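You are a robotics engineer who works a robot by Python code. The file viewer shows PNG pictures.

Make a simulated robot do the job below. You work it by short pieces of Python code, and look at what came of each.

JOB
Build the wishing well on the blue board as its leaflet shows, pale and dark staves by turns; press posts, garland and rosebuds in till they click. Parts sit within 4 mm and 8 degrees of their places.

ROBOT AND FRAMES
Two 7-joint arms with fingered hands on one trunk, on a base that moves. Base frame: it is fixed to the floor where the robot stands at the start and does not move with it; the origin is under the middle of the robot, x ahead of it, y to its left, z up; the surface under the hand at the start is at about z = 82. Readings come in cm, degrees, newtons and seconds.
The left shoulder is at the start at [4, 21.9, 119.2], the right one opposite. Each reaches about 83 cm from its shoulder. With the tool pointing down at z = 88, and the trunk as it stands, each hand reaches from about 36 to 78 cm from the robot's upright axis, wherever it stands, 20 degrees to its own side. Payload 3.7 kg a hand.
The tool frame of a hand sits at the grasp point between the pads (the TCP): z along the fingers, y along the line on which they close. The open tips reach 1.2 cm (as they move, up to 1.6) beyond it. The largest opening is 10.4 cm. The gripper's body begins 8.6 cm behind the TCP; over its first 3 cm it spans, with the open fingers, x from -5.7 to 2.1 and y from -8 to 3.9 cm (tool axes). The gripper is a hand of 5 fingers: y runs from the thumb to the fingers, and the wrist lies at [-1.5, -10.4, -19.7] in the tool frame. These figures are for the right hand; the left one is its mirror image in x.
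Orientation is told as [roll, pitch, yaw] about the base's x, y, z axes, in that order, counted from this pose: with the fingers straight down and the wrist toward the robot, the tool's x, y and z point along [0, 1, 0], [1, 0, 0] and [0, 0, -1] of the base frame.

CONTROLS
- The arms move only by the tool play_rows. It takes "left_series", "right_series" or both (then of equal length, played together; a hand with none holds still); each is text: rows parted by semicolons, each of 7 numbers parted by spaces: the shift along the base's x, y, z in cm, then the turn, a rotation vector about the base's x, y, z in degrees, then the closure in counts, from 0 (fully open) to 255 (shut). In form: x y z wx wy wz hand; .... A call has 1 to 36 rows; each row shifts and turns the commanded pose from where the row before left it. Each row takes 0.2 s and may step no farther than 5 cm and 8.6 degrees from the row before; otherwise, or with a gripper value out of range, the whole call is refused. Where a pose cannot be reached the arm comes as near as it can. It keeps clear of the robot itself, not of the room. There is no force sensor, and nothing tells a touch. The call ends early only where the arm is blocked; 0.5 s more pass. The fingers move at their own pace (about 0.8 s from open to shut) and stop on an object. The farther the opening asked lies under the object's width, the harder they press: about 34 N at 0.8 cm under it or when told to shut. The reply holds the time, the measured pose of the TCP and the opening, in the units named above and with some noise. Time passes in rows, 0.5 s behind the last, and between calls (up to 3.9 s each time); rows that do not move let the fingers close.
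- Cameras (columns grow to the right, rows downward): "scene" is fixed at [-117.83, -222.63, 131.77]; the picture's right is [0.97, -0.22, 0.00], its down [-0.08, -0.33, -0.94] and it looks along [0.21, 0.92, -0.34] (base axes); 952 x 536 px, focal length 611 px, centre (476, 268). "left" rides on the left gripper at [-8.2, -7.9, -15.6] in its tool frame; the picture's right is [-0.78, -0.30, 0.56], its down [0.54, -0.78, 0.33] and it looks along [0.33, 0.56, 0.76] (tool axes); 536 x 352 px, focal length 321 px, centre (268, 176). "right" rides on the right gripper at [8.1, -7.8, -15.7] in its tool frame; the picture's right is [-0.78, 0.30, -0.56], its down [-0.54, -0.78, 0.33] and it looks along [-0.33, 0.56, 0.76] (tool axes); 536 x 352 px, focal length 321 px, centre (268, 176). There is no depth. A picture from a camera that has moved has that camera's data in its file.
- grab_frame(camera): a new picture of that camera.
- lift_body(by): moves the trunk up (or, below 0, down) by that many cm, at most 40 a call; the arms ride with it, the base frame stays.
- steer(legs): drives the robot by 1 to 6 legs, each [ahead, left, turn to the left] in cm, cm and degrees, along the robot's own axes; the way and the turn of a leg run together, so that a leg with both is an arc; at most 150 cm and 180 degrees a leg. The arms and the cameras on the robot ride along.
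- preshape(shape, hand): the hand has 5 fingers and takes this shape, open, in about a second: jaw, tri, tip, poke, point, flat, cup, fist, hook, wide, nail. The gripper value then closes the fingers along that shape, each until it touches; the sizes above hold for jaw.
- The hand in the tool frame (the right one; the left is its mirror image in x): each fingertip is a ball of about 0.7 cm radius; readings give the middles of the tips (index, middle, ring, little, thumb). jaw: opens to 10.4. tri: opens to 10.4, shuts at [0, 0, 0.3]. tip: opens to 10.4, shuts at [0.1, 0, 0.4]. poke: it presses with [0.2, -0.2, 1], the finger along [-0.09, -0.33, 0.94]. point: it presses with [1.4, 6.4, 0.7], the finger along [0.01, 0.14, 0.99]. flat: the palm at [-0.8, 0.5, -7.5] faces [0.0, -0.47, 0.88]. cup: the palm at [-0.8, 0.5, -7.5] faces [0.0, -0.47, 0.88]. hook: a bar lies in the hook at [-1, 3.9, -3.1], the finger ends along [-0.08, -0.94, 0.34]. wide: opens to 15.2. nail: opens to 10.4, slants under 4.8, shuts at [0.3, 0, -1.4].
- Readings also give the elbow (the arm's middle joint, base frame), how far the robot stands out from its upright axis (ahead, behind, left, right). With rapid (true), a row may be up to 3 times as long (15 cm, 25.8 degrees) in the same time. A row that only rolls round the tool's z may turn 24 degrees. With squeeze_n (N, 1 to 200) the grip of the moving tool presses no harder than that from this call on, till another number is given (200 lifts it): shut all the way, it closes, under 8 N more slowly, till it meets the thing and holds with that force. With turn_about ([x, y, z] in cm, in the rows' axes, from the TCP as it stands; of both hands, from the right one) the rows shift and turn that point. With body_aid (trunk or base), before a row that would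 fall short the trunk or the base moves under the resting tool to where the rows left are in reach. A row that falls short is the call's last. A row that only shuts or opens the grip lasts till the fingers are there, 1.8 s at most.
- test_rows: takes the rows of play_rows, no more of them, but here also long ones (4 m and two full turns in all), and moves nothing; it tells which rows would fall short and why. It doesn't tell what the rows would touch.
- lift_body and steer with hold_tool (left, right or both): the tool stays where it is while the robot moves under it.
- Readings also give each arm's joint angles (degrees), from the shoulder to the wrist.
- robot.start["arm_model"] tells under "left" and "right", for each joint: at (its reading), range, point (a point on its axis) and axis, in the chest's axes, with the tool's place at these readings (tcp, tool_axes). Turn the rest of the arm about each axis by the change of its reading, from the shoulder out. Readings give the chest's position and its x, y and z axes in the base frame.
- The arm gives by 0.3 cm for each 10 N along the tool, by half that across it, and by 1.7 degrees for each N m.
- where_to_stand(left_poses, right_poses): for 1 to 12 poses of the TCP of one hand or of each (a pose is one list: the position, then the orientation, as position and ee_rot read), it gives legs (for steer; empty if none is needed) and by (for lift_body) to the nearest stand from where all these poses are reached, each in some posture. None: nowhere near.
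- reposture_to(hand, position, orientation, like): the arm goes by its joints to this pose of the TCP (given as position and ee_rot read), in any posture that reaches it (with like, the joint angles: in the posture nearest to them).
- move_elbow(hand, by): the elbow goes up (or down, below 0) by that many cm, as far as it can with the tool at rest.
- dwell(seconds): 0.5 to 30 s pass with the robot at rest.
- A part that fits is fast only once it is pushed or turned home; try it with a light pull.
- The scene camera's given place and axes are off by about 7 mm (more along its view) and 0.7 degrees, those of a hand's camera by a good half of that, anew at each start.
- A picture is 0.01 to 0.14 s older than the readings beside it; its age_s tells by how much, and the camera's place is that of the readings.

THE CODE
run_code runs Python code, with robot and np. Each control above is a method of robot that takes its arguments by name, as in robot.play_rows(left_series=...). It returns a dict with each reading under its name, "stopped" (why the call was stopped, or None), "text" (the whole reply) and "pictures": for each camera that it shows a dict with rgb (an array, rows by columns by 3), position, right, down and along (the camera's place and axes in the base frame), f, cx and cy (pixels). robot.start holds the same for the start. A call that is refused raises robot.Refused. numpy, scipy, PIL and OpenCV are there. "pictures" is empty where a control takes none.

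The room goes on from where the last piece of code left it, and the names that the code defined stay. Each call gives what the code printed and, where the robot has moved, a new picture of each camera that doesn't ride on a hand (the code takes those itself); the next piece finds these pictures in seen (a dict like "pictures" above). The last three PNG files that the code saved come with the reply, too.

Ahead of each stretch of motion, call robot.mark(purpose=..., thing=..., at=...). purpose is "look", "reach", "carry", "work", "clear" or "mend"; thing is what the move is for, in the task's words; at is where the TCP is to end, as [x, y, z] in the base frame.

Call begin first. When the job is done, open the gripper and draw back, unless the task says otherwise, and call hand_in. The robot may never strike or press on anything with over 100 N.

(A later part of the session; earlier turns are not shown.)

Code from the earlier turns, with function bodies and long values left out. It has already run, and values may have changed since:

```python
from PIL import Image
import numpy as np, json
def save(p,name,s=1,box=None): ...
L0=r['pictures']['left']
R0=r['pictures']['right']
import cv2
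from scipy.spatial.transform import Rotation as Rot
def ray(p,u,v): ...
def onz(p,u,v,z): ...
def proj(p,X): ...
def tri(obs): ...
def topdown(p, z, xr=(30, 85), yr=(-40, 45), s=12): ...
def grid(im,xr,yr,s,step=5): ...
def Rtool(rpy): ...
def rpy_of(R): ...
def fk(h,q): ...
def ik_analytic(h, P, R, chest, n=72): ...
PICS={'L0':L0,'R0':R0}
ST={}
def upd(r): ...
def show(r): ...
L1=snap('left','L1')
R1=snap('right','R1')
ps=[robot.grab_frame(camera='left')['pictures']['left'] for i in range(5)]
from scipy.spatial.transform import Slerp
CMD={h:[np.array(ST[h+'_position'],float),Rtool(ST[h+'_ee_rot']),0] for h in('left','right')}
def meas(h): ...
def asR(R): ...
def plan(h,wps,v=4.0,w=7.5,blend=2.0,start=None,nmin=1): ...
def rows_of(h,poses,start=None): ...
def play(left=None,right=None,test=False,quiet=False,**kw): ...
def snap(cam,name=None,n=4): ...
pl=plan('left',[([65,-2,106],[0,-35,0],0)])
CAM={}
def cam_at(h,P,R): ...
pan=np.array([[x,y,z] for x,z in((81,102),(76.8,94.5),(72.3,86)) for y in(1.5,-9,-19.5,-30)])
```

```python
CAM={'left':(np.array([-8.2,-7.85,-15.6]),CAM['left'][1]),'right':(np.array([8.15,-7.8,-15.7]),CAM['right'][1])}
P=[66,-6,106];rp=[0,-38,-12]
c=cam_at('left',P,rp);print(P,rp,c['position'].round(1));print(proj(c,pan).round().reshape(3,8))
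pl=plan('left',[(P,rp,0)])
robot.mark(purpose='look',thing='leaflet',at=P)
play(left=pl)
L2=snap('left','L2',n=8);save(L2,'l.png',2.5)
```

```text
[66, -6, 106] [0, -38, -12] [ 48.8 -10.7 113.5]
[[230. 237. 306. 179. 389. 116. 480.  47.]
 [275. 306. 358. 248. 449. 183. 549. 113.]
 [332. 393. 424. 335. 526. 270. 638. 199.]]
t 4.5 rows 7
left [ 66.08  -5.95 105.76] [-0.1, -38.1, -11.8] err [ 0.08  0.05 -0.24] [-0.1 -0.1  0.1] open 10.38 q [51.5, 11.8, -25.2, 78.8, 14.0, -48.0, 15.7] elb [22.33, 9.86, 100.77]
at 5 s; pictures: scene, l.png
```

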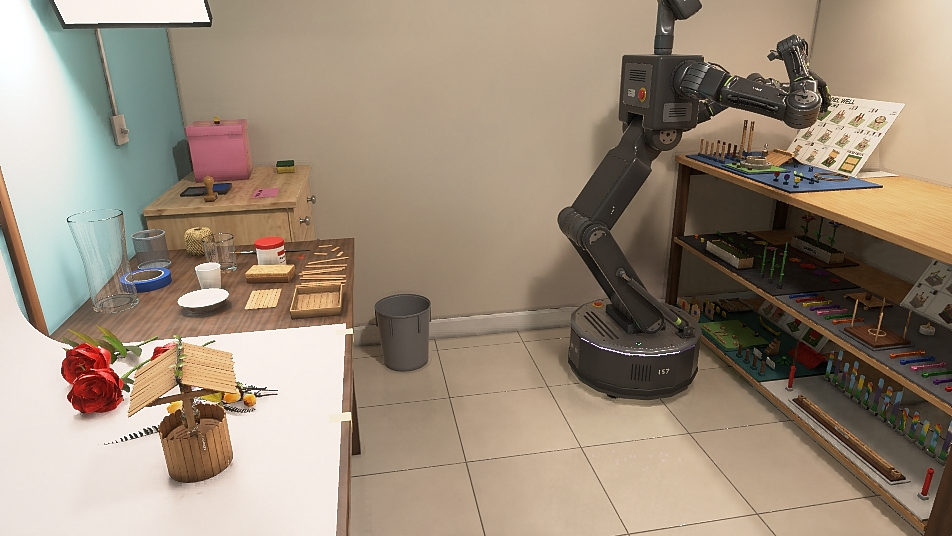

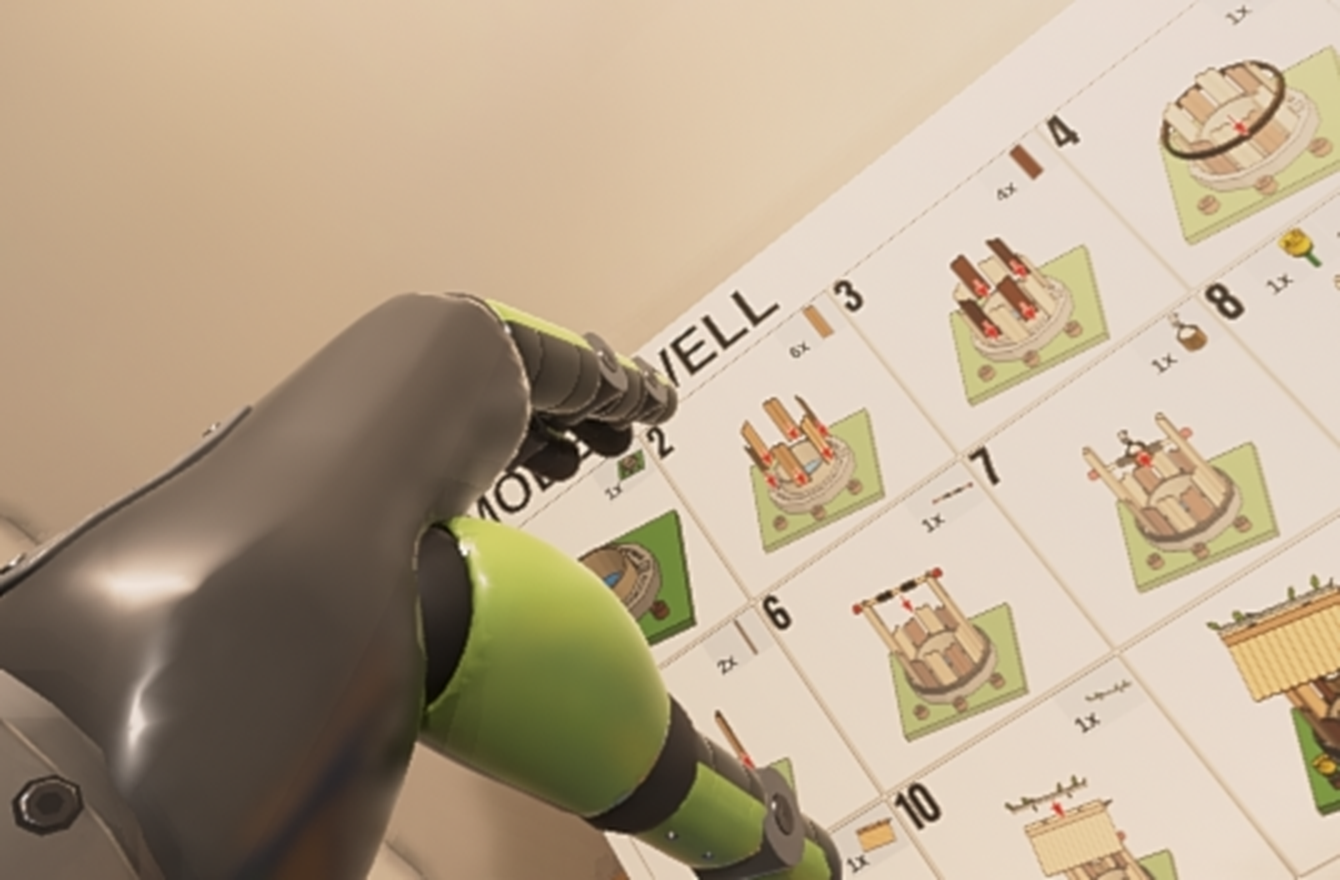

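```python
BL=np.array([70.1,6.6,81.8]);eu=np.array([-0.03,-1,0]);eu/=np.linalg.norm(eu);ev=np.array([0.47,-0.014,0.883])
def planeview(p,O,eu,ev,ur,vr,s):
    H=int((vr[1]-vr[0])*s);W=int((ur[1]-ur[0])*s)
    jj,ii=np.meshgrid(np.arange(W),np.arange(H))
    X=np.array(O)+(ur[0]+(jj+.5)/s)[...,None]*eu+(vr[1]-(ii+.5)/s)[...,None]*ev
    uv=proj(p,X).astype(np.float32)-0.5
    return cv2.remap(p['rgb'],uv[...,0],uv[...,1],cv2.INTER_LANCZOS4)
save(planeview(L2,BL,eu,ev,(10,42),(17,28),48),'l.png')
save(planeview(L2,BL,eu,ev,(10,34),(7,19),60),'r.png')
save(planeview(R0,BL,eu,ev,(19,43),(0,19),50),'s.png')
```

```text
at 5 s; pictures: l.png, r.png, s.png
```

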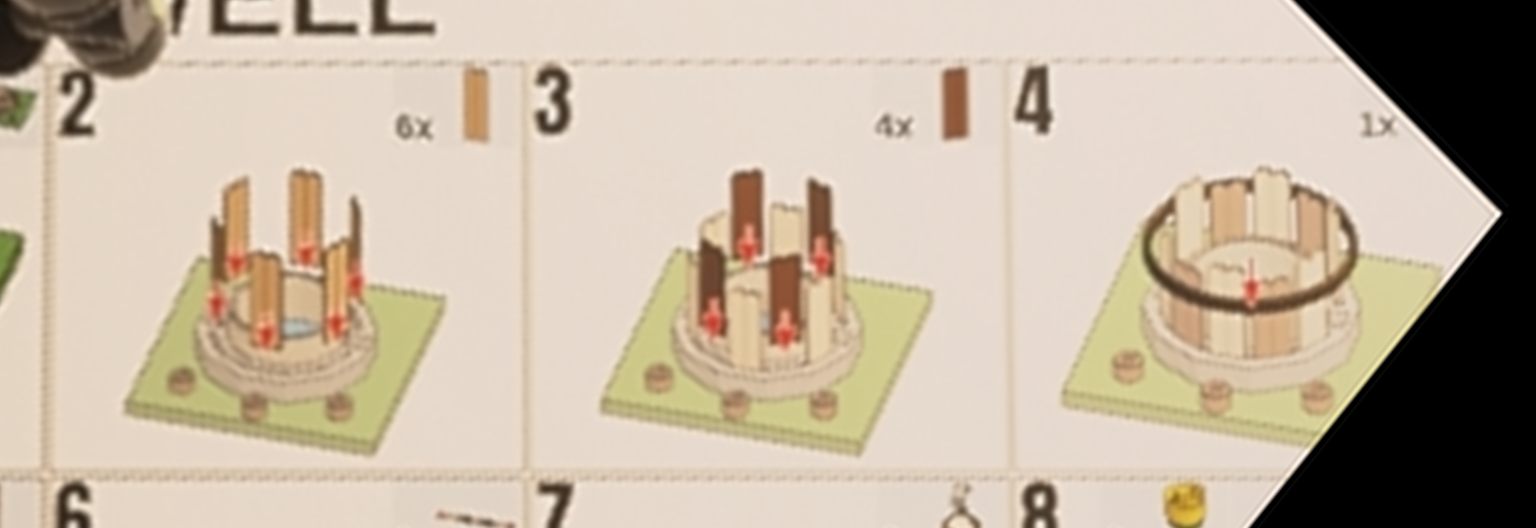

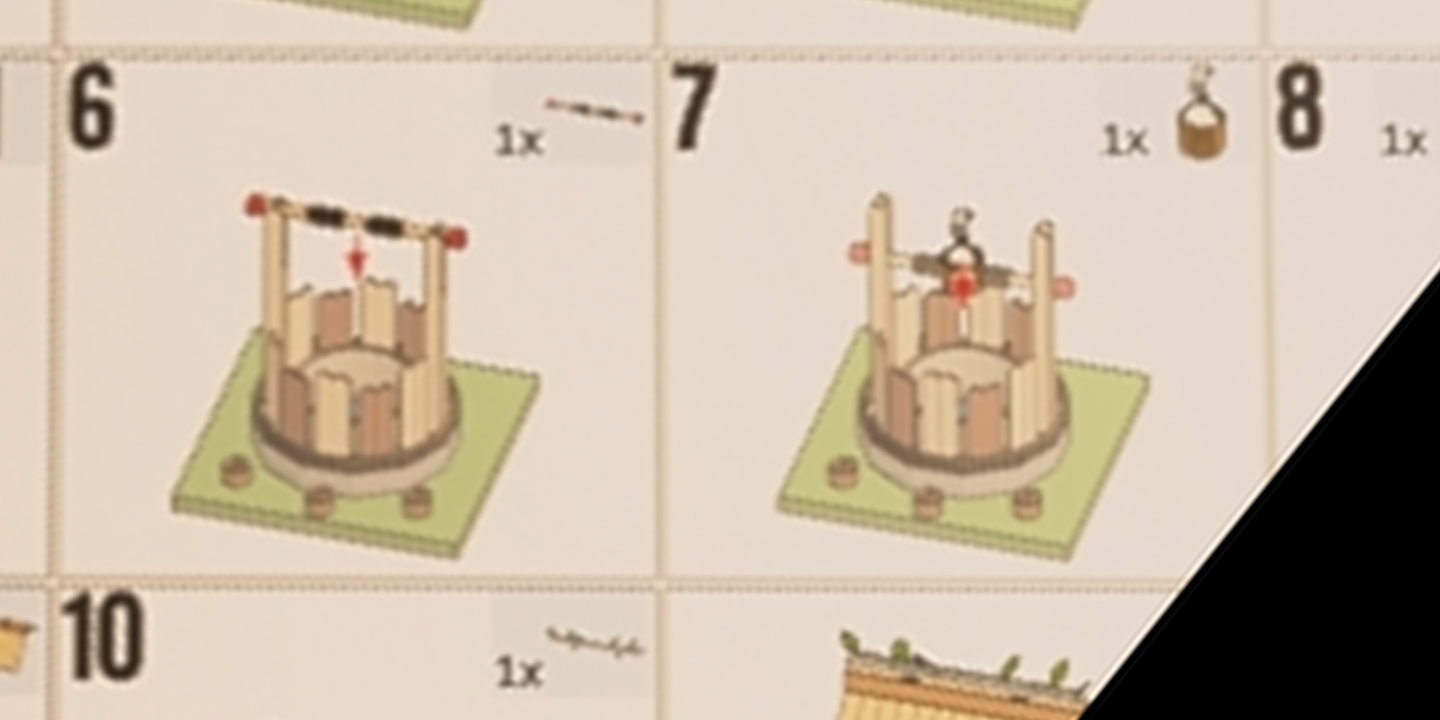

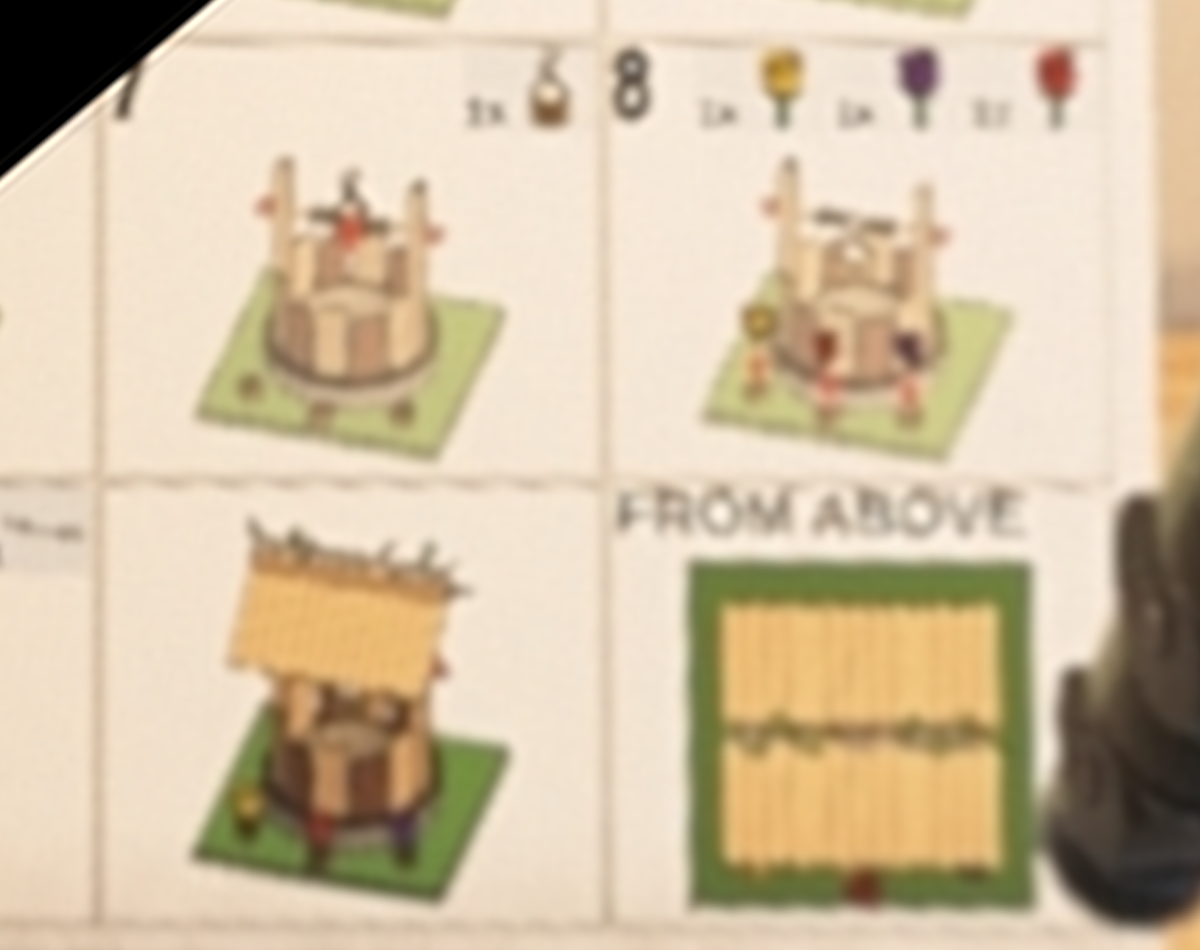

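```python
robot.mark(purpose='reach',thing='first pale stave',at=[41,-4,100])
r=upd(robot.preshape(shape='tip',hand='left'));print(r['text'])
c=cam_at('left',[40,-4,100],[0,0,0]);print(proj(c,[[42.5,-13,85],[37,-13,85],[48,-13,85],[42.5,-19,85],[42.5,-7,85]]).round())
c=cam_at('left',[40,-4,99],[0,0,-10]);print(proj(c,[[42.5,-13,85],[37,-13,85],[48,-13,85],[42.5,-19,85],[42.5,-7,85]]).round())
play(left=plan('left',[([40,-4,99],[0,0,-10],150)]),test=True)
```

```text
t: 5.4
left_position: [66.06, -5.92, 105.76]
left_ee_rot: [-0.1, -38.1, -11.8]
left_opening: 10.31
left_shape: tip
left_fingertips: [[-0.06, 5.72, 0.31], [0.92, -0.43, -4.58], [2.5, -0.82, -5.31], [3.72, -0.87, -5.6], [-0.01, -5.88, 0.2]]
left_joint angles: [51.5, 11.9, -25.2, 78.8, 14.0, -48.1, 15.7]
left_elbow: [22.33, 9.86, 100.77]
right_position: [35.99, -41.4, 109.07]
right_ee_rot: [0.1, 0.1, 0.2]
right_opening: 10.37
right_shape: jaw
right_fingertips: [[0.61, 5.8, 0.25], [-1.13, 5.87, 0.37], [-2.83, 5.92, 0.03], [-4.24, 5.7, -1.92], [0.06, -5.89, 0.25]]
right_joint angles: [64.1, 54.9, -36.2, 128.7, 62.9, -105.6, 53.8]
right_elbow: [14.94, -64.71, 112.43]
trunk travel left (down, up): [-42.9, 4.3]
robot x, y, heading: [-7.26, -17.78, 0.1]
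stands out: [78.9, 32.3, 34.5, 55.0]
chest position: [-6.72, -17.79, 119.21]
chest axes: [[1.0, 0.0027, -0.0026], [-0.0027, 1.0, 0.0009], [0.0026, -0.0009, 1.0]]
[[431. 195.]
 [471. 251.]
 [399. 150.]
 [499. 158.]
 [372. 228.]]
[[414. 182.]
 [462. 229.]
 [375. 145.]
 [471. 136.]
 [362. 223.]]
every row is in reach
left fingertips at the last pose, as now bent (base frame): [[45.7, -5.0, 98.7], [39.7, -3.0, 103.6], [39.6, -1.3, 104.3], [39.7, -0.1, 104.6], [34.2, -2.9, 98.8]]
at 5 s; pictures: scene
```

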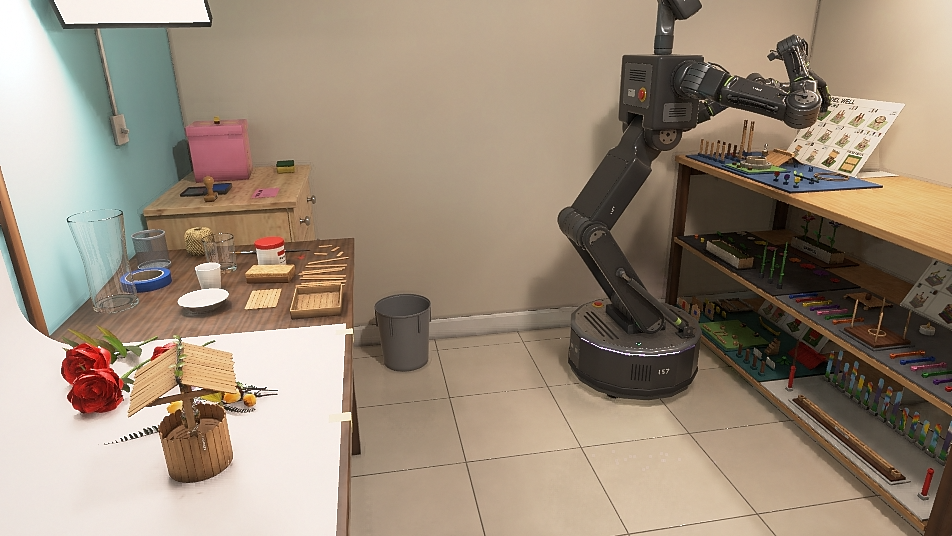

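```python
play(left=plan('left',[([41,-5,97],[0,0,-10],165)]))
print(ST['left_fingertips'])
L3=snap('left','L3',n=8);save(L3,'l.png',2.5)
```

```text
t 7.5 rows 8
left [40.98 -5.09 96.88] [-0.1, -0.1, -9.9] err [-0.02 -0.09 -0.12] [-0.1 -0.1  0.1] open 3.48 q [36.6, 17.9, -26.0, 119.1, 22.4, -106.5, 27.0] elb [16.23, 13.26, 95.9]
[[-0.13, 1.92, 0.24], [0.96, -0.34, -4.8], [2.5, -0.69, -5.63], [3.61, -0.8, -6.28], [-0.08, -2.22, 0.21]]
at 8 s; pictures: scene, l.png
```

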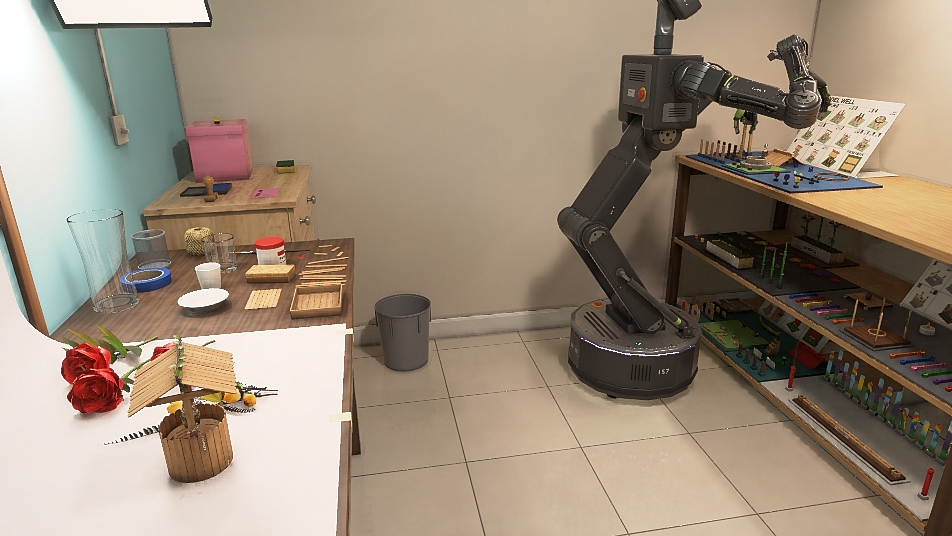

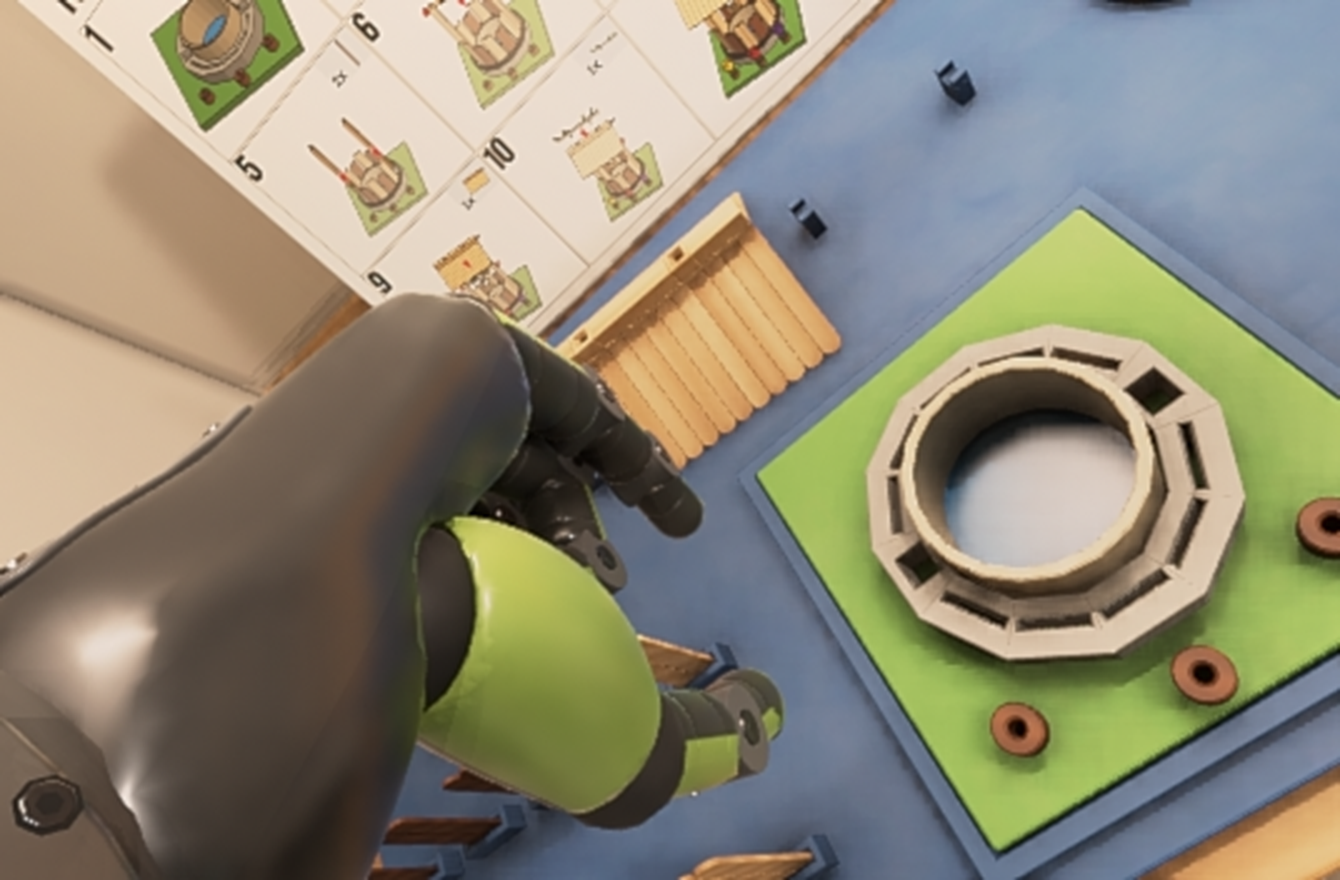

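```python
def draw_tips(p,s=4,box=(200,130,360,320)):
    P,R=p['tcp'];im=np.array(Image.fromarray(p['rgb']).crop(box).resize(((box[2]-box[0])*s,(box[3]-box[1])*s),Image.LANCZOS))
    for t in p['tips']:
        X=P+R@t;uv=proj(p,X);d=(X-p['position'])@p['along']
        cv2.circle(im,(int((uv[0]-box[0])*s),int((uv[1]-box[1])*s)),int(0.7*p['f']/d*s),(255,0,255),1)
    return im
save(draw_tips(L3,5),'l.png')
print('sock R',tri([(L3,1154/2.5,390/2.5),(R0,194/2,516/2)]))
print('sock L',tri([(L3,920/2.5,565/2.5),(R0,21/2,424/2)]))
print('bud R',tri([(L3,1332/2.5,524/2.5),(R0,128/2,628/2)]))
print('green',tri([(L3,1081/2.5,208/2.5),(R0,321/2,433/2),(R1,124/2,198/2)]))
print('green2',tri([(L3,756/2.5,475/2.5),(R0,74/2,281/2),(L1,914/2,364/2)]))
xr=(32,53);yr=(-24,-3);s=40
save(grid(topdown(L3,85,xr,yr,s),xr,yr,s,1),'r.png')
save(grid(topdown(R0,85,xr,yr,s),xr,yr,s,1),'s.png')
```

```text
sock R (array([ 42.03986542, -17.87363819,  84.92595297]), [array([-2.1,  0.1]), array([0.4, 1.3])])
sock L (array([42.73072333, -8.41230591, 83.65681618]), [array([-1.7,  0.5]), array([1.1, 1.2])])
bud R (array([ 36.14115666, -18.12719609,  84.70467   ]), [array([-3. , -0.5]), array([0.1, 1.7])])
green (array([ 49.88572198, -21.63330911,  83.6587443 ]), [array([-2.5, -1.1]), array([-0.6,  1.1]), array([0.1, 0.9])])
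green2 (array([50.84921654, -5.34370908, 82.93675489]), [array([-0.7, -1.4]), array([-0.5,  1.7]), array([-1.2,  0.3])])
at 8 s; pictures: l.png, r.png, s.png
```

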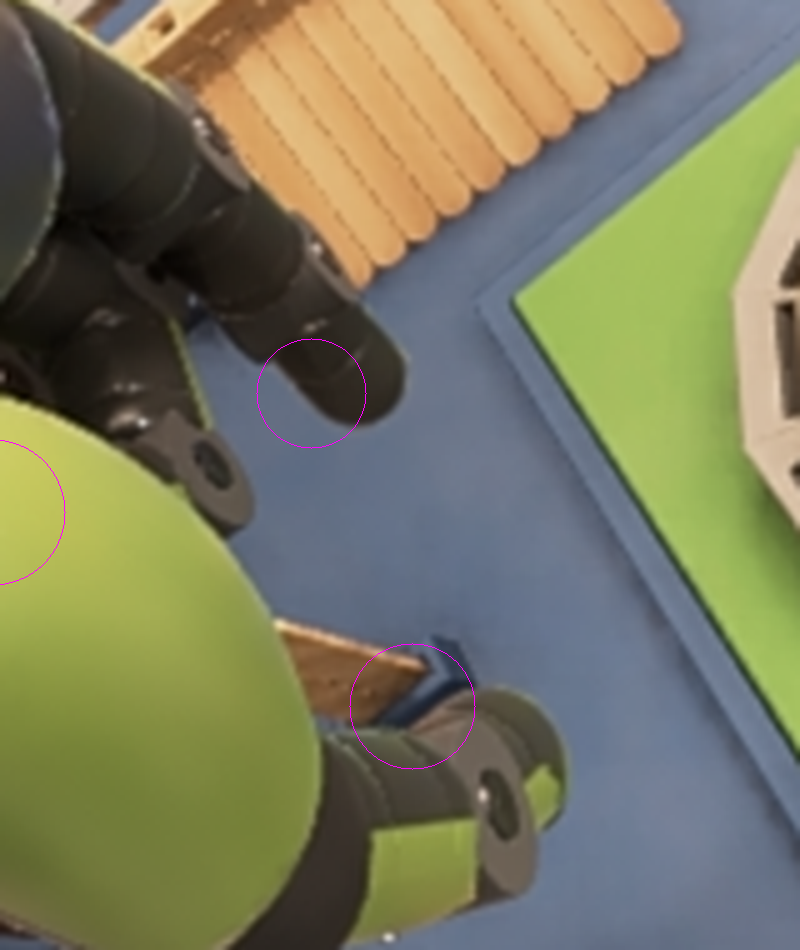

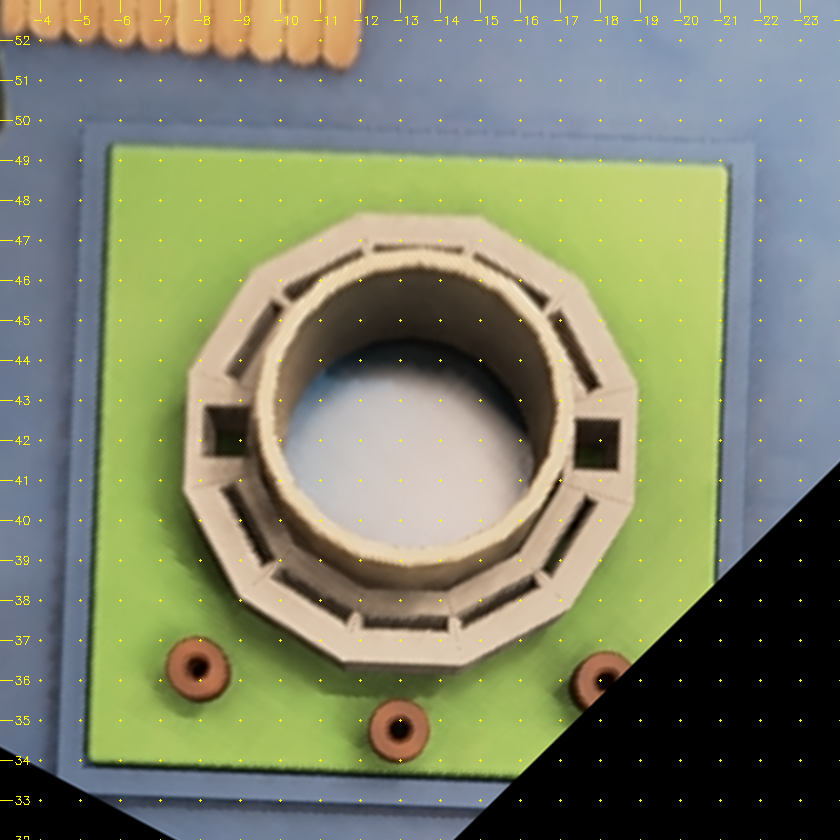

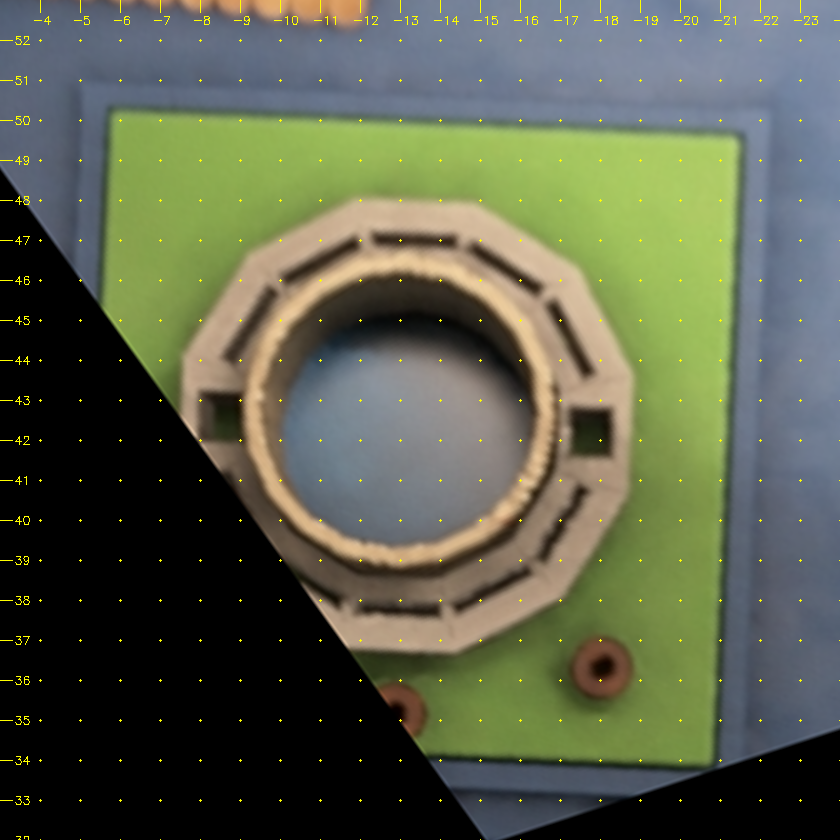

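```python
r=robot.grab_frame(camera='left');print(r['text'],r['taken'],{k:v for k,v in r['pictures']['left'].items() if k!='rgb'})
print({k:v for k,v in L3.items() if k!='rgb'})
r=upd(robot.dwell(seconds=0.5));print(r['text'])
L3b=snap('left','L3b',n=8);print({k:v for k,v in L3b.items() if k!='rgb'})
save(draw_tips(L3b,5),'l.png')
```

```text
taken  {'position': array([ 31.89, -11.83, 112.45]), 'right': array([-0.4234, -0.7157, -0.5554]), 'down': array([-0.6737,  0.6586, -0.3352]), 'along': array([ 0.6057,  0.2323, -0.761 ]), 'f': 321.2, 'cx': 268.0, 'cy': 176.0, 'age_s': 0.116}
{'position': array([ 31.89, -11.83, 112.45]), 'right': array([-0.4234, -0.7157, -0.5554]), 'down': array([-0.6737,  0.6586, -0.3352]), 'along': array([ 0.6057,  0.2323, -0.761 ]), 'f': 321.2, 'cx': 268.0, 'cy': 176.0, 'age_s': 0.116, 'cam': 'left', 'tcp': (array([40.98, -5.09, 96.88]), array([[ 0.17193184,  0.98510783,  0.00141926],
       [ 0.9851073 , -0.17192884, -0.00201941],
       [-0.00174533,  0.00174533, -0.99999695]])), 'cmd': [array([41., -5., 97.]), array([[ 1.73648178e-01,  9.84807753e-01, -7.76483598e-17],
       [ 9.84807753e-01, -1.73648178e-01,  6.17769108e-18],
       [-7.39965810e-18, -7.75414515e-17, -1.00000000e+00]]), 165], 'tips': array([[-0.13,  1.92,  0.24],
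       [ 0.96, -0.34, -4.8 ],
       [ 2.5 , -0.69, -5.63],
       [ 3.61, -0.8 , -6.28],
       [-0.08, -2.22,  0.21]]), 'q': [36.6, 17.9, -26.0, 119.1, 22.4, -106.5, 27.0]}
t: 8.0
left_position: [41.0, -5.1, 96.9]
left_ee_rot: [-0.1, 0.0, -10.0]
left_opening: 3.64
left_shape: tip
left_fingertips: [[-0.11, 2.56, 0.4], [0.93, -0.44, -4.68], [2.5, -0.71, -5.55], [3.69, -0.75, -6.19], [-0.01, -2.59, 0.32]]
left_joint angles: [36.7, 17.8, -26.0, 119.0, 22.4, -106.6, 27.0]
left_elbow: [16.32, 13.17, 95.71]
right_position: [35.99, -41.39, 109.08]
right_ee_rot: [0.1, 0.1, 0.2]
right_opening: 10.37
right_shape: jaw
right_fingertips: [[0.61, 5.8, 0.25], [-1.13, 5.87, 0.37], [-2.83, 5.92, 0.03], [-4.24, 5.7, -1.92], [0.06, -5.89, 0.25]]
right_joint angles: [64.1, 54.9, -36.3, 128.5, 62.8, -105.6, 53.7]
right_elbow: [14.96, -64.72, 112.3]
trunk travel left (down, up): [-42.9, 4.3]
robot x, y, heading: [-7.26, -17.78, 0.1]
stands out: [52.9, 32.4, 37.6, 55.0]
chest position: [-6.81, -17.76, 119.19]
chest axes: [[1.0, 0.0027, -0.002], [-0.0027, 1.0, 0.0008], [0.002, -0.0008, 1.0]]
{'position': array([ 31.93, -11.84, 112.49]), 'right': array([-0.4244, -0.7154, -0.5551]), 'down': array([-0.6737,  0.659 , -0.3343]), 'along': array([ 0.605 ,  0.2322, -0.7616]), 'f': 321.2, 'cx': 268.0, 'cy': 176.0, 'age_s': 0.127, 'cam': 'left', 'tcp': (array([41. , -5.1, 96.9]), array([[ 1.73647913e-01,  9.84807753e-01, -3.03073090e-04],
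       [ 9.84806253e-01, -1.73648178e-01, -1.71881291e-03],
       [-1.74532837e-03, -2.71050543e-20, -9.99998477e-01]])), 'cmd': [array([41., -5., 97.]), array([[ 1.73648178e-01,  9.84807753e-01, -7.76483598e-17],
       [ 9.84807753e-01, -1.73648178e-01,  6.17769108e-18],
       [-7.39965810e-18, -7.75414515e-17, -1.00000000e+00]]), 165], 'tips': array([[-0.11,  2.56,  0.4 ],
       [ 0.93, -0.44, -4.68],
       [ 2.5 , -0.71, -5.55],
       [ 3.69, -0.75, -6.19],
       [-0.01, -2.59,  0.32]]), 'q': [36.7, 17.8, -26.0, 119.0, 22.4, -106.6, 27.0]}
at 8 s; pictures: scene, l.png
```

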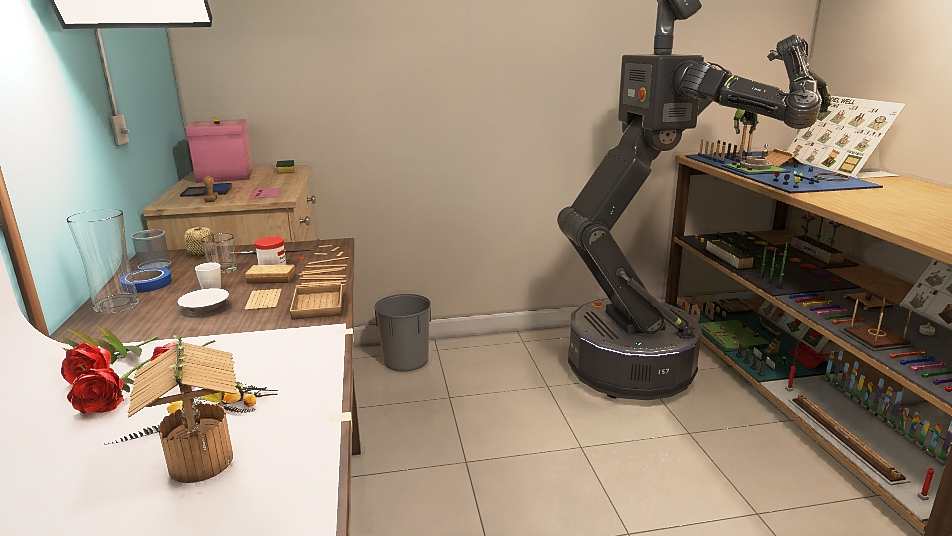

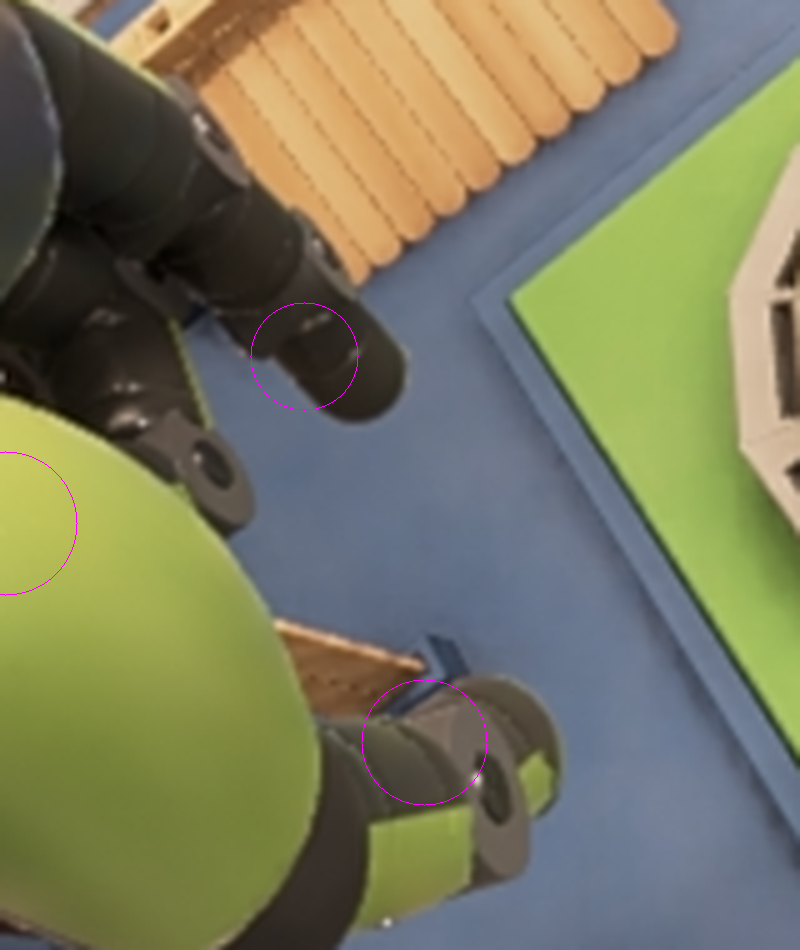

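```python
for k in('L2','L3','L3b'):
    p=PICS[k];P,R=p['tcp'];print(k,(R.T@(p['position']-P)).round(2),(R.T@np.array([p['right'],p['down'],p['along']]).T).round(4).ravel())
L0['cam']='left';R0['cam']='right'
CAL={'left':np.zeros(6),'right':np.zeros(6)}  # camera-frame: shift cm, rotvec deg
DP={}
def corr(p,c=None,dp=None):
    c=CAL[p['cam']] if c is None else c
    A=np.array([p['right'],p['down'],p['along']]).T
    U,_,Vt=np.linalg.svd(A);A=U@Vt
    pos=np.array(p['position'])+A@c[:3];A=A@Rot.from_rotvec(c[3:6],degrees=True).as_matrix()
    if dp is not None:
        pos=pos+dp[:3];A=Rot.from_rotvec(dp[3:],degrees=True).as_matrix()@A
    q=dict(p);q.update(position=pos,right=A[:,0],down=A[:,1],along=A[:,2]);return q
def C(k): return corr(PICS[k],dp=DP.get(k))
def gray(p,sig=0):
    g=cv2.cvtColor(p['rgb'],cv2.COLOR_RGB2GRAY).astype(np.float32)
    return cv2.GaussianBlur(g,(0,0),sig) if sig else g
def patch(p,X,e1,e2,half,s,img=None):
    n=int(round(half*s));a=np.arange(-n,n+1)/s
    Q=np.array(X)+a[None,:,None]*e1+a[:,None,None]*e2
    uv=proj(p,Q).astype(np.float32)-0.5
    ok=(uv[...,0].min()>0)&(uv[...,1].min()>0)&(uv[...,0].max()<535)&(uv[...,1].max()<351)
    return cv2.remap((p['rgb'] if img is None else img).astype(np.float32),uv[...,0],uv[...,1],cv2.INTER_CUBIC,borderMode=cv2.BORDER_REPLICATE),ok
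def match(pr,p,X,e1,e2,half=0.9,search=0.9,s=20,blur=0.09):
    T,ok=patch(pr,X,e1,e2,half,s);I,_=patch(p,X,e1,e2,half+search,s)
    if not ok: return None,0
    T=cv2.GaussianBlur(T,(0,0),blur*s);I=cv2.GaussianBlur(I,(0,0),blur*s)
    m=cv2.matchTemplate(I,T,cv2.TM_CCOEFF_NORMED);i,j=np.unravel_index(m.argmax(),m.shape)
    if i in(0,m.shape[0]-1) or j in(0,m.shape[1]-1): return None,0
    di=(m[i-1,j]-m[i+1,j])/(2*(m[i-1,j]-2*m[i,j]+m[i+1,j]));dj=(m[i,j-1]-m[i,j+1])/(2*(m[i,j-1]-2*m[i,j]+m[i,j+1]))
    c=(m.shape[0]-1)/2;Y=np.array(X)+e1*(j+dj-c)/s+e2*(i+di-c)/s
    if not patch(p,Y,e1,e2,half,s)[1]: return None,0
    return proj(p,Y),m[i,j]
EX,EY,EZ=np.eye(3)
FE=[]  # features: dict(X,ref,uv,e1,e2,half,obs)
def addf(ref,X,e1=EX,e2=EY,half=0.9,name=''):
    FE.append(dict(X=np.array(X,float),ref=ref,uv=proj(C(ref),X),e1=e1,e2=e2,half=half,obs={},name=name))
def rematch(keys,thr=0.88,search=0.9):
    cs={k:C(k) for k in PICS if PICS[k]['cam']!='scene'}
    for f in FE:
        o,d=ray(cs[f['ref']],*f['uv']);X=o+d*((f['X']-o)@d)
        f['obs'][f['ref']]=f['uv']
        for k in keys:
            if k==f['ref']: continue
            f['obs'].pop(k,None)
            if (X-cs[k]['position'])@cs[k]['along']<5: continue
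            uv,sc=match(cs[f['ref']],cs[k],X,f['e1'],f['e2'],f['half'],search)
            if sc>thr: f['obs'][k]=uv
# leaflet features
for ref,ur,vr in(('L2',(8,38),(8,27)),('L3b',(0,30),(0,20)),('R0',(10,42),(0,10))):
    im=planeview(C(ref),BL,eu,ev,ur,vr,10);g=cv2.cvtColor(im,cv2.COLOR_RGB2GRAY)
    for x,y in cv2.goodFeaturesToTrack(cv2.GaussianBlur(g,(0,0),1.5),60,0.02,18,blockSize=7)[:,0]:
        addf(ref,BL+eu*(ur[0]+x/10)+ev*(vr[1]-y/10),eu,ev,1.3,'leaf')
def td(ref,i,j,z,**k):
    X=onz(PICS[ref],*proj(PICS[ref],[53-j/40,-3-i/40,85]),z);addf(ref,X,**k)
for i,j in[(112,145),(728,168),(90,762)]: td('L3',i,j,83.3,name='green')
for i,j in[(358,213),(482,217),(583,280),(638,390),(633,500),(570,607),(460,667),(345,662),(240,598),(184,490),(188,373),(252,270),(597,444),(452,622),(357,620),(543,575)]: td('L3',i,j,84.7,half=0.7,name='ring')
for i,j in[(198,667),(399,730)]: td('L3',i,j,84.5,half=0.55,name='bud')
addf('L1',onz(L1,734/2,458/2,83.1),half=0.8,name='knob');addf('L1',onz(L1,564/2,533/2,83.1),half=0.8,name='knob')
addf('L1',onz(L1,617/2,319/2,82.5),name='rail');addf('L1',onz(L1,647/2,392/2,82.5),name='rail')
addf('L1',onz(L1,755/2,222/2,87.4),half=0.6,name='rh');addf('L1',onz(L1,867/2,159/2,87.4),half=0.6,name='rh')
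for u,v in[(770,365),(1000,258),(885,315)]: addf('L1',onz(L1,u/2,v/2,82.8),name='eave')
rematch(['L0','L1','L2','L3','L3b','R0','R1'])
from collections import Counter
print(Counter(k for f in FE if len(f['obs'])>1 for k in f['obs']))
def BA(sp=0.05,sr=0.06,extra=None,verbose=True):
    fs=[f for f in FE if len(f['obs'])>1]
    keys=sorted({k for f in fs for k in f['obs']})
    idx={k:[i for i,f in enumerate(fs) if k in f['obs']] for k in keys}
    uvs={k:np.array([fs[i]['obs'][k] for i in idx[k]]) for k in keys}
    nk=len(keys)
    def res(x):
        cal={'left':x[:6],'right':x[6:12]};dp=x[12:12+6*nk].reshape(-1,6);X=x[12+6*nk:].reshape(-1,3);out=[]
        for n,k in enumerate(keys):
            out.append(((proj(corr(PICS[k],cal[PICS[k]['cam']],dp[n]),X[idx[k]])-uvs[k])/0.35).ravel())
        out.append((dp/np.array([sp]*3+[sr]*3)).ravel());out.append(x[:12]/np.array(([0.35]*3+[0.35]*3)*2))
        if extra: out.append(extra(cal))
        return np.concatenate(out)
    x0=np.concatenate([CAL['left'],CAL['right']]+[DP.get(k,np.zeros(6)) for k in keys]+[f['X'] for f in fs])
    from scipy.sparse import lil_matrix
    m=len(res(x0));Sp=lil_matrix((m,len(x0)));r0=0
    for n,k in enumerate(keys):
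        for i in idx[k]:
            Sp[r0:r0+2,:12]=1;Sp[r0:r0+2,12+6*n:18+6*n]=1;Sp[r0:r0+2,12+6*nk+3*i:15+6*nk+3*i]=1;r0+=2
    nobs=r0
    for j in range(6*nk): Sp[r0+j,12+j]=1
    Sp[r0+6*nk:,:12]=1
    from scipy.optimize._numdiff import approx_derivative,group_columns
    Sp=Sp.tocsr();grp=group_columns(Sp);x=x0
    for it in range(8):
        r=res(x);J=approx_derivative(res,x,method='2-point',abs_step=1e-4,sparsity=(Sp,grp)).toarray()
        w=np.ones(m);e=np.repeat(np.linalg.norm(r[:nobs].reshape(-1,2),axis=1),2);w[:nobs]=1/(1+(e/(2 if it>2 else 8))**2)
        H=J.T@(J*w[:,None])+1e-2*np.eye(len(x));x=x-np.linalg.solve(H,J.T@(w*r))
    cov=np.linalg.inv(H);r=res(x)
    CAL['left'],CAL['right']=x[:6],x[6:12]
    for n,k in enumerate(keys): DP[k]=x[12+6*n:18+6*n]
    for i,f in enumerate(fs): f['X']=x[12+6*nk+3*i:15+6*nk+3*i]
    print('median px',np.median(np.abs(r[:nobs]))*.35,'\ncal',x[:12].round(2),'\nsd',np.sqrt(np.diag(cov))[:12].round(2))
    if verbose:
        for k in keys: print(k,len(idx[k]),DP[k].round(2))
BA();rematch(['L0','L1','L2','L3','L3b','R0','R1'],search=0.5);BA()
for f in FE:
    if f['name']!='leaf': print(f['name'],f['X'].round(2),list(f['obs']))
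```

```text
L2 [ -8.06  -7.81 -15.59] [-0.7759  0.5351  0.3339 -0.2964 -0.7766  0.5558  0.557   0.3322  0.7612]
L3 [ -8.23  -7.77 -15.57] [-0.7769  0.5335  0.3343 -0.295  -0.7775  0.5554  0.5562  0.3329  0.7614]
L3b [ -8.24  -7.76 -15.58] [-0.7773  0.5326  0.3351 -0.2937 -0.7779  0.5555  0.5565  0.3334  0.761 ]
Counter({'L3': 75, 'L3b': 74, 'R0': 68, 'L2': 38, 'L1': 28, 'R1': 10, 'L0': 2})
median px 0.03578419922139631 
cal [-0.43  0.07  0.01  0.03 -0.04  0.27 -0.11  0.16 -0.19  0.33 -0.17  0.11] 
sd [0.2  0.15 0.13 0.2  0.16 0.12 0.21 0.21 0.14 0.18 0.2  0.12]
L0 2 [-0.04  0.02 -0.04  0.03  0.06 -0.01]
L1 28 [-0.01 -0.02  0.04 -0.01 -0.02 -0.01]
L2 38 [-0.01 -0.04 -0.01 -0.02  0.01 -0.02]
L3 75 [ 0.02  0.02  0.02  0.06 -0.1  -0.02]
L3b 74 [ 0.04  0.02 -0.01 -0.06  0.05  0.03]
R0 68 [ 0.    0.03 -0.01  0.04  0.01  0.02]
R1 10 [-0.01 -0.03  0.01 -0.04 -0.01 -0.02]
median px 0.03281881520180718 
cal [-0.42  0.07  0.01  0.03 -0.05  0.27 -0.1   0.13 -0.2   0.29 -0.18  0.11] 
sd [0.2  0.15 0.13 0.2  0.16 0.12 0.21 0.21 0.14 0.18 0.2  0.12]
L0 2 [-0.04  0.01 -0.04  0.03  0.06 -0.01]
L1 28 [-0.01 -0.02  0.04 -0.01 -0.02 -0.01]
L2 38 [-0.01 -0.04 -0.01 -0.02  0.01 -0.02]
L3 75 [ 0.02  0.02  0.02  0.06 -0.09 -0.02]
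L3b 74 [ 0.04  0.01 -0.02 -0.05  0.05  0.03]
R0 68 [ 0.    0.03 -0.01  0.04  0.01  0.02]
R1 10 [-0.01 -0.03  0.01 -0.04 -0.01 -0.02]
green [50.72 -4.98 83.48] ['L3', 'L1', 'L3b', 'R0']
green [ 49.86 -21.27  83.75] ['L3', 'L3b', 'R0', 'R1']
green [34.08 -4.84 83.3 ] ['L3']
ring [ 47.87 -11.54  85.24] ['L3', 'L3b', 'R0']
ring [ 47.74 -14.6   85.27] ['L3', 'L3b', 'R0']
ring [ 46.16 -17.13  85.25] ['L3', 'L3b', 'R0']
ring [ 43.42 -18.46  85.32] ['L3', 'L3b', 'R0']
ring [ 40.59 -18.31  85.34] ['L3', 'L3b', 'R0']
ring [ 37.92 -16.72  85.55] ['L3', 'L3b', 'R0']
ring [ 36.49 -14.01  85.37] ['L3', 'L3b', 'R0']
ring [ 37.21 -11.12  81.88] ['L3', 'L3b']
ring [38.58 -8.39 83.84] ['L3', 'L3b']
ring [39.94 -7.65 88.41] ['L3', 'L3b']
ring [44.29 -7.12 84.32] ['L3', 'L3b']
ring [46.48 -8.86 85.21] ['L3', 'L3b', 'R0']
ring [ 42.01 -17.43  85.39] ['L3', 'L3b', 'R0']
ring [ 37.6  -13.81  85.43] ['L3', 'L3b', 'R0']
ring [ 38.44 -11.46  81.64] ['L3', 'L3b']
ring [ 38.75 -16.07  85.44] ['L3', 'L3b', 'R0']
bud [37.11 -6.97 81.72] ['L3', 'L3b']
bud [ 35.5  -12.7   79.92] ['L3', 'L3b']
knob [50.95  4.72 83.1 ] ['L1']
knob [52.04 16.68 83.41] ['L1', 'L0']
rail [63.5   7.39 82.5 ] ['L1']
rail [57.56  7.72 82.5 ] ['L1']
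rh [60.46 -2.8  87.58] ['L1', 'R0']
rh [59.81 -8.85 87.57] ['L1', 'L3', 'L3b', 'R0']
eave [54.77  0.47 82.8 ] ['L1']
eave [ 53.52 -11.13  82.83] ['L1', 'L3', 'L3b', 'R0']
eave [54.03 -5.45 82.79] ['L1', 'L3', 'L3b', 'R0']
at 8 s; pictures: none, as the robot has not moved
```

```python
save(L1,'l.png',6,(280,200,536,352))
save(L3b,'r.png',7,(140,230,360,352))
save(L0,'s.png',6,(380,230,536,352))
```

```text
at 8 s; pictures: l.png, r.png, s.png
```

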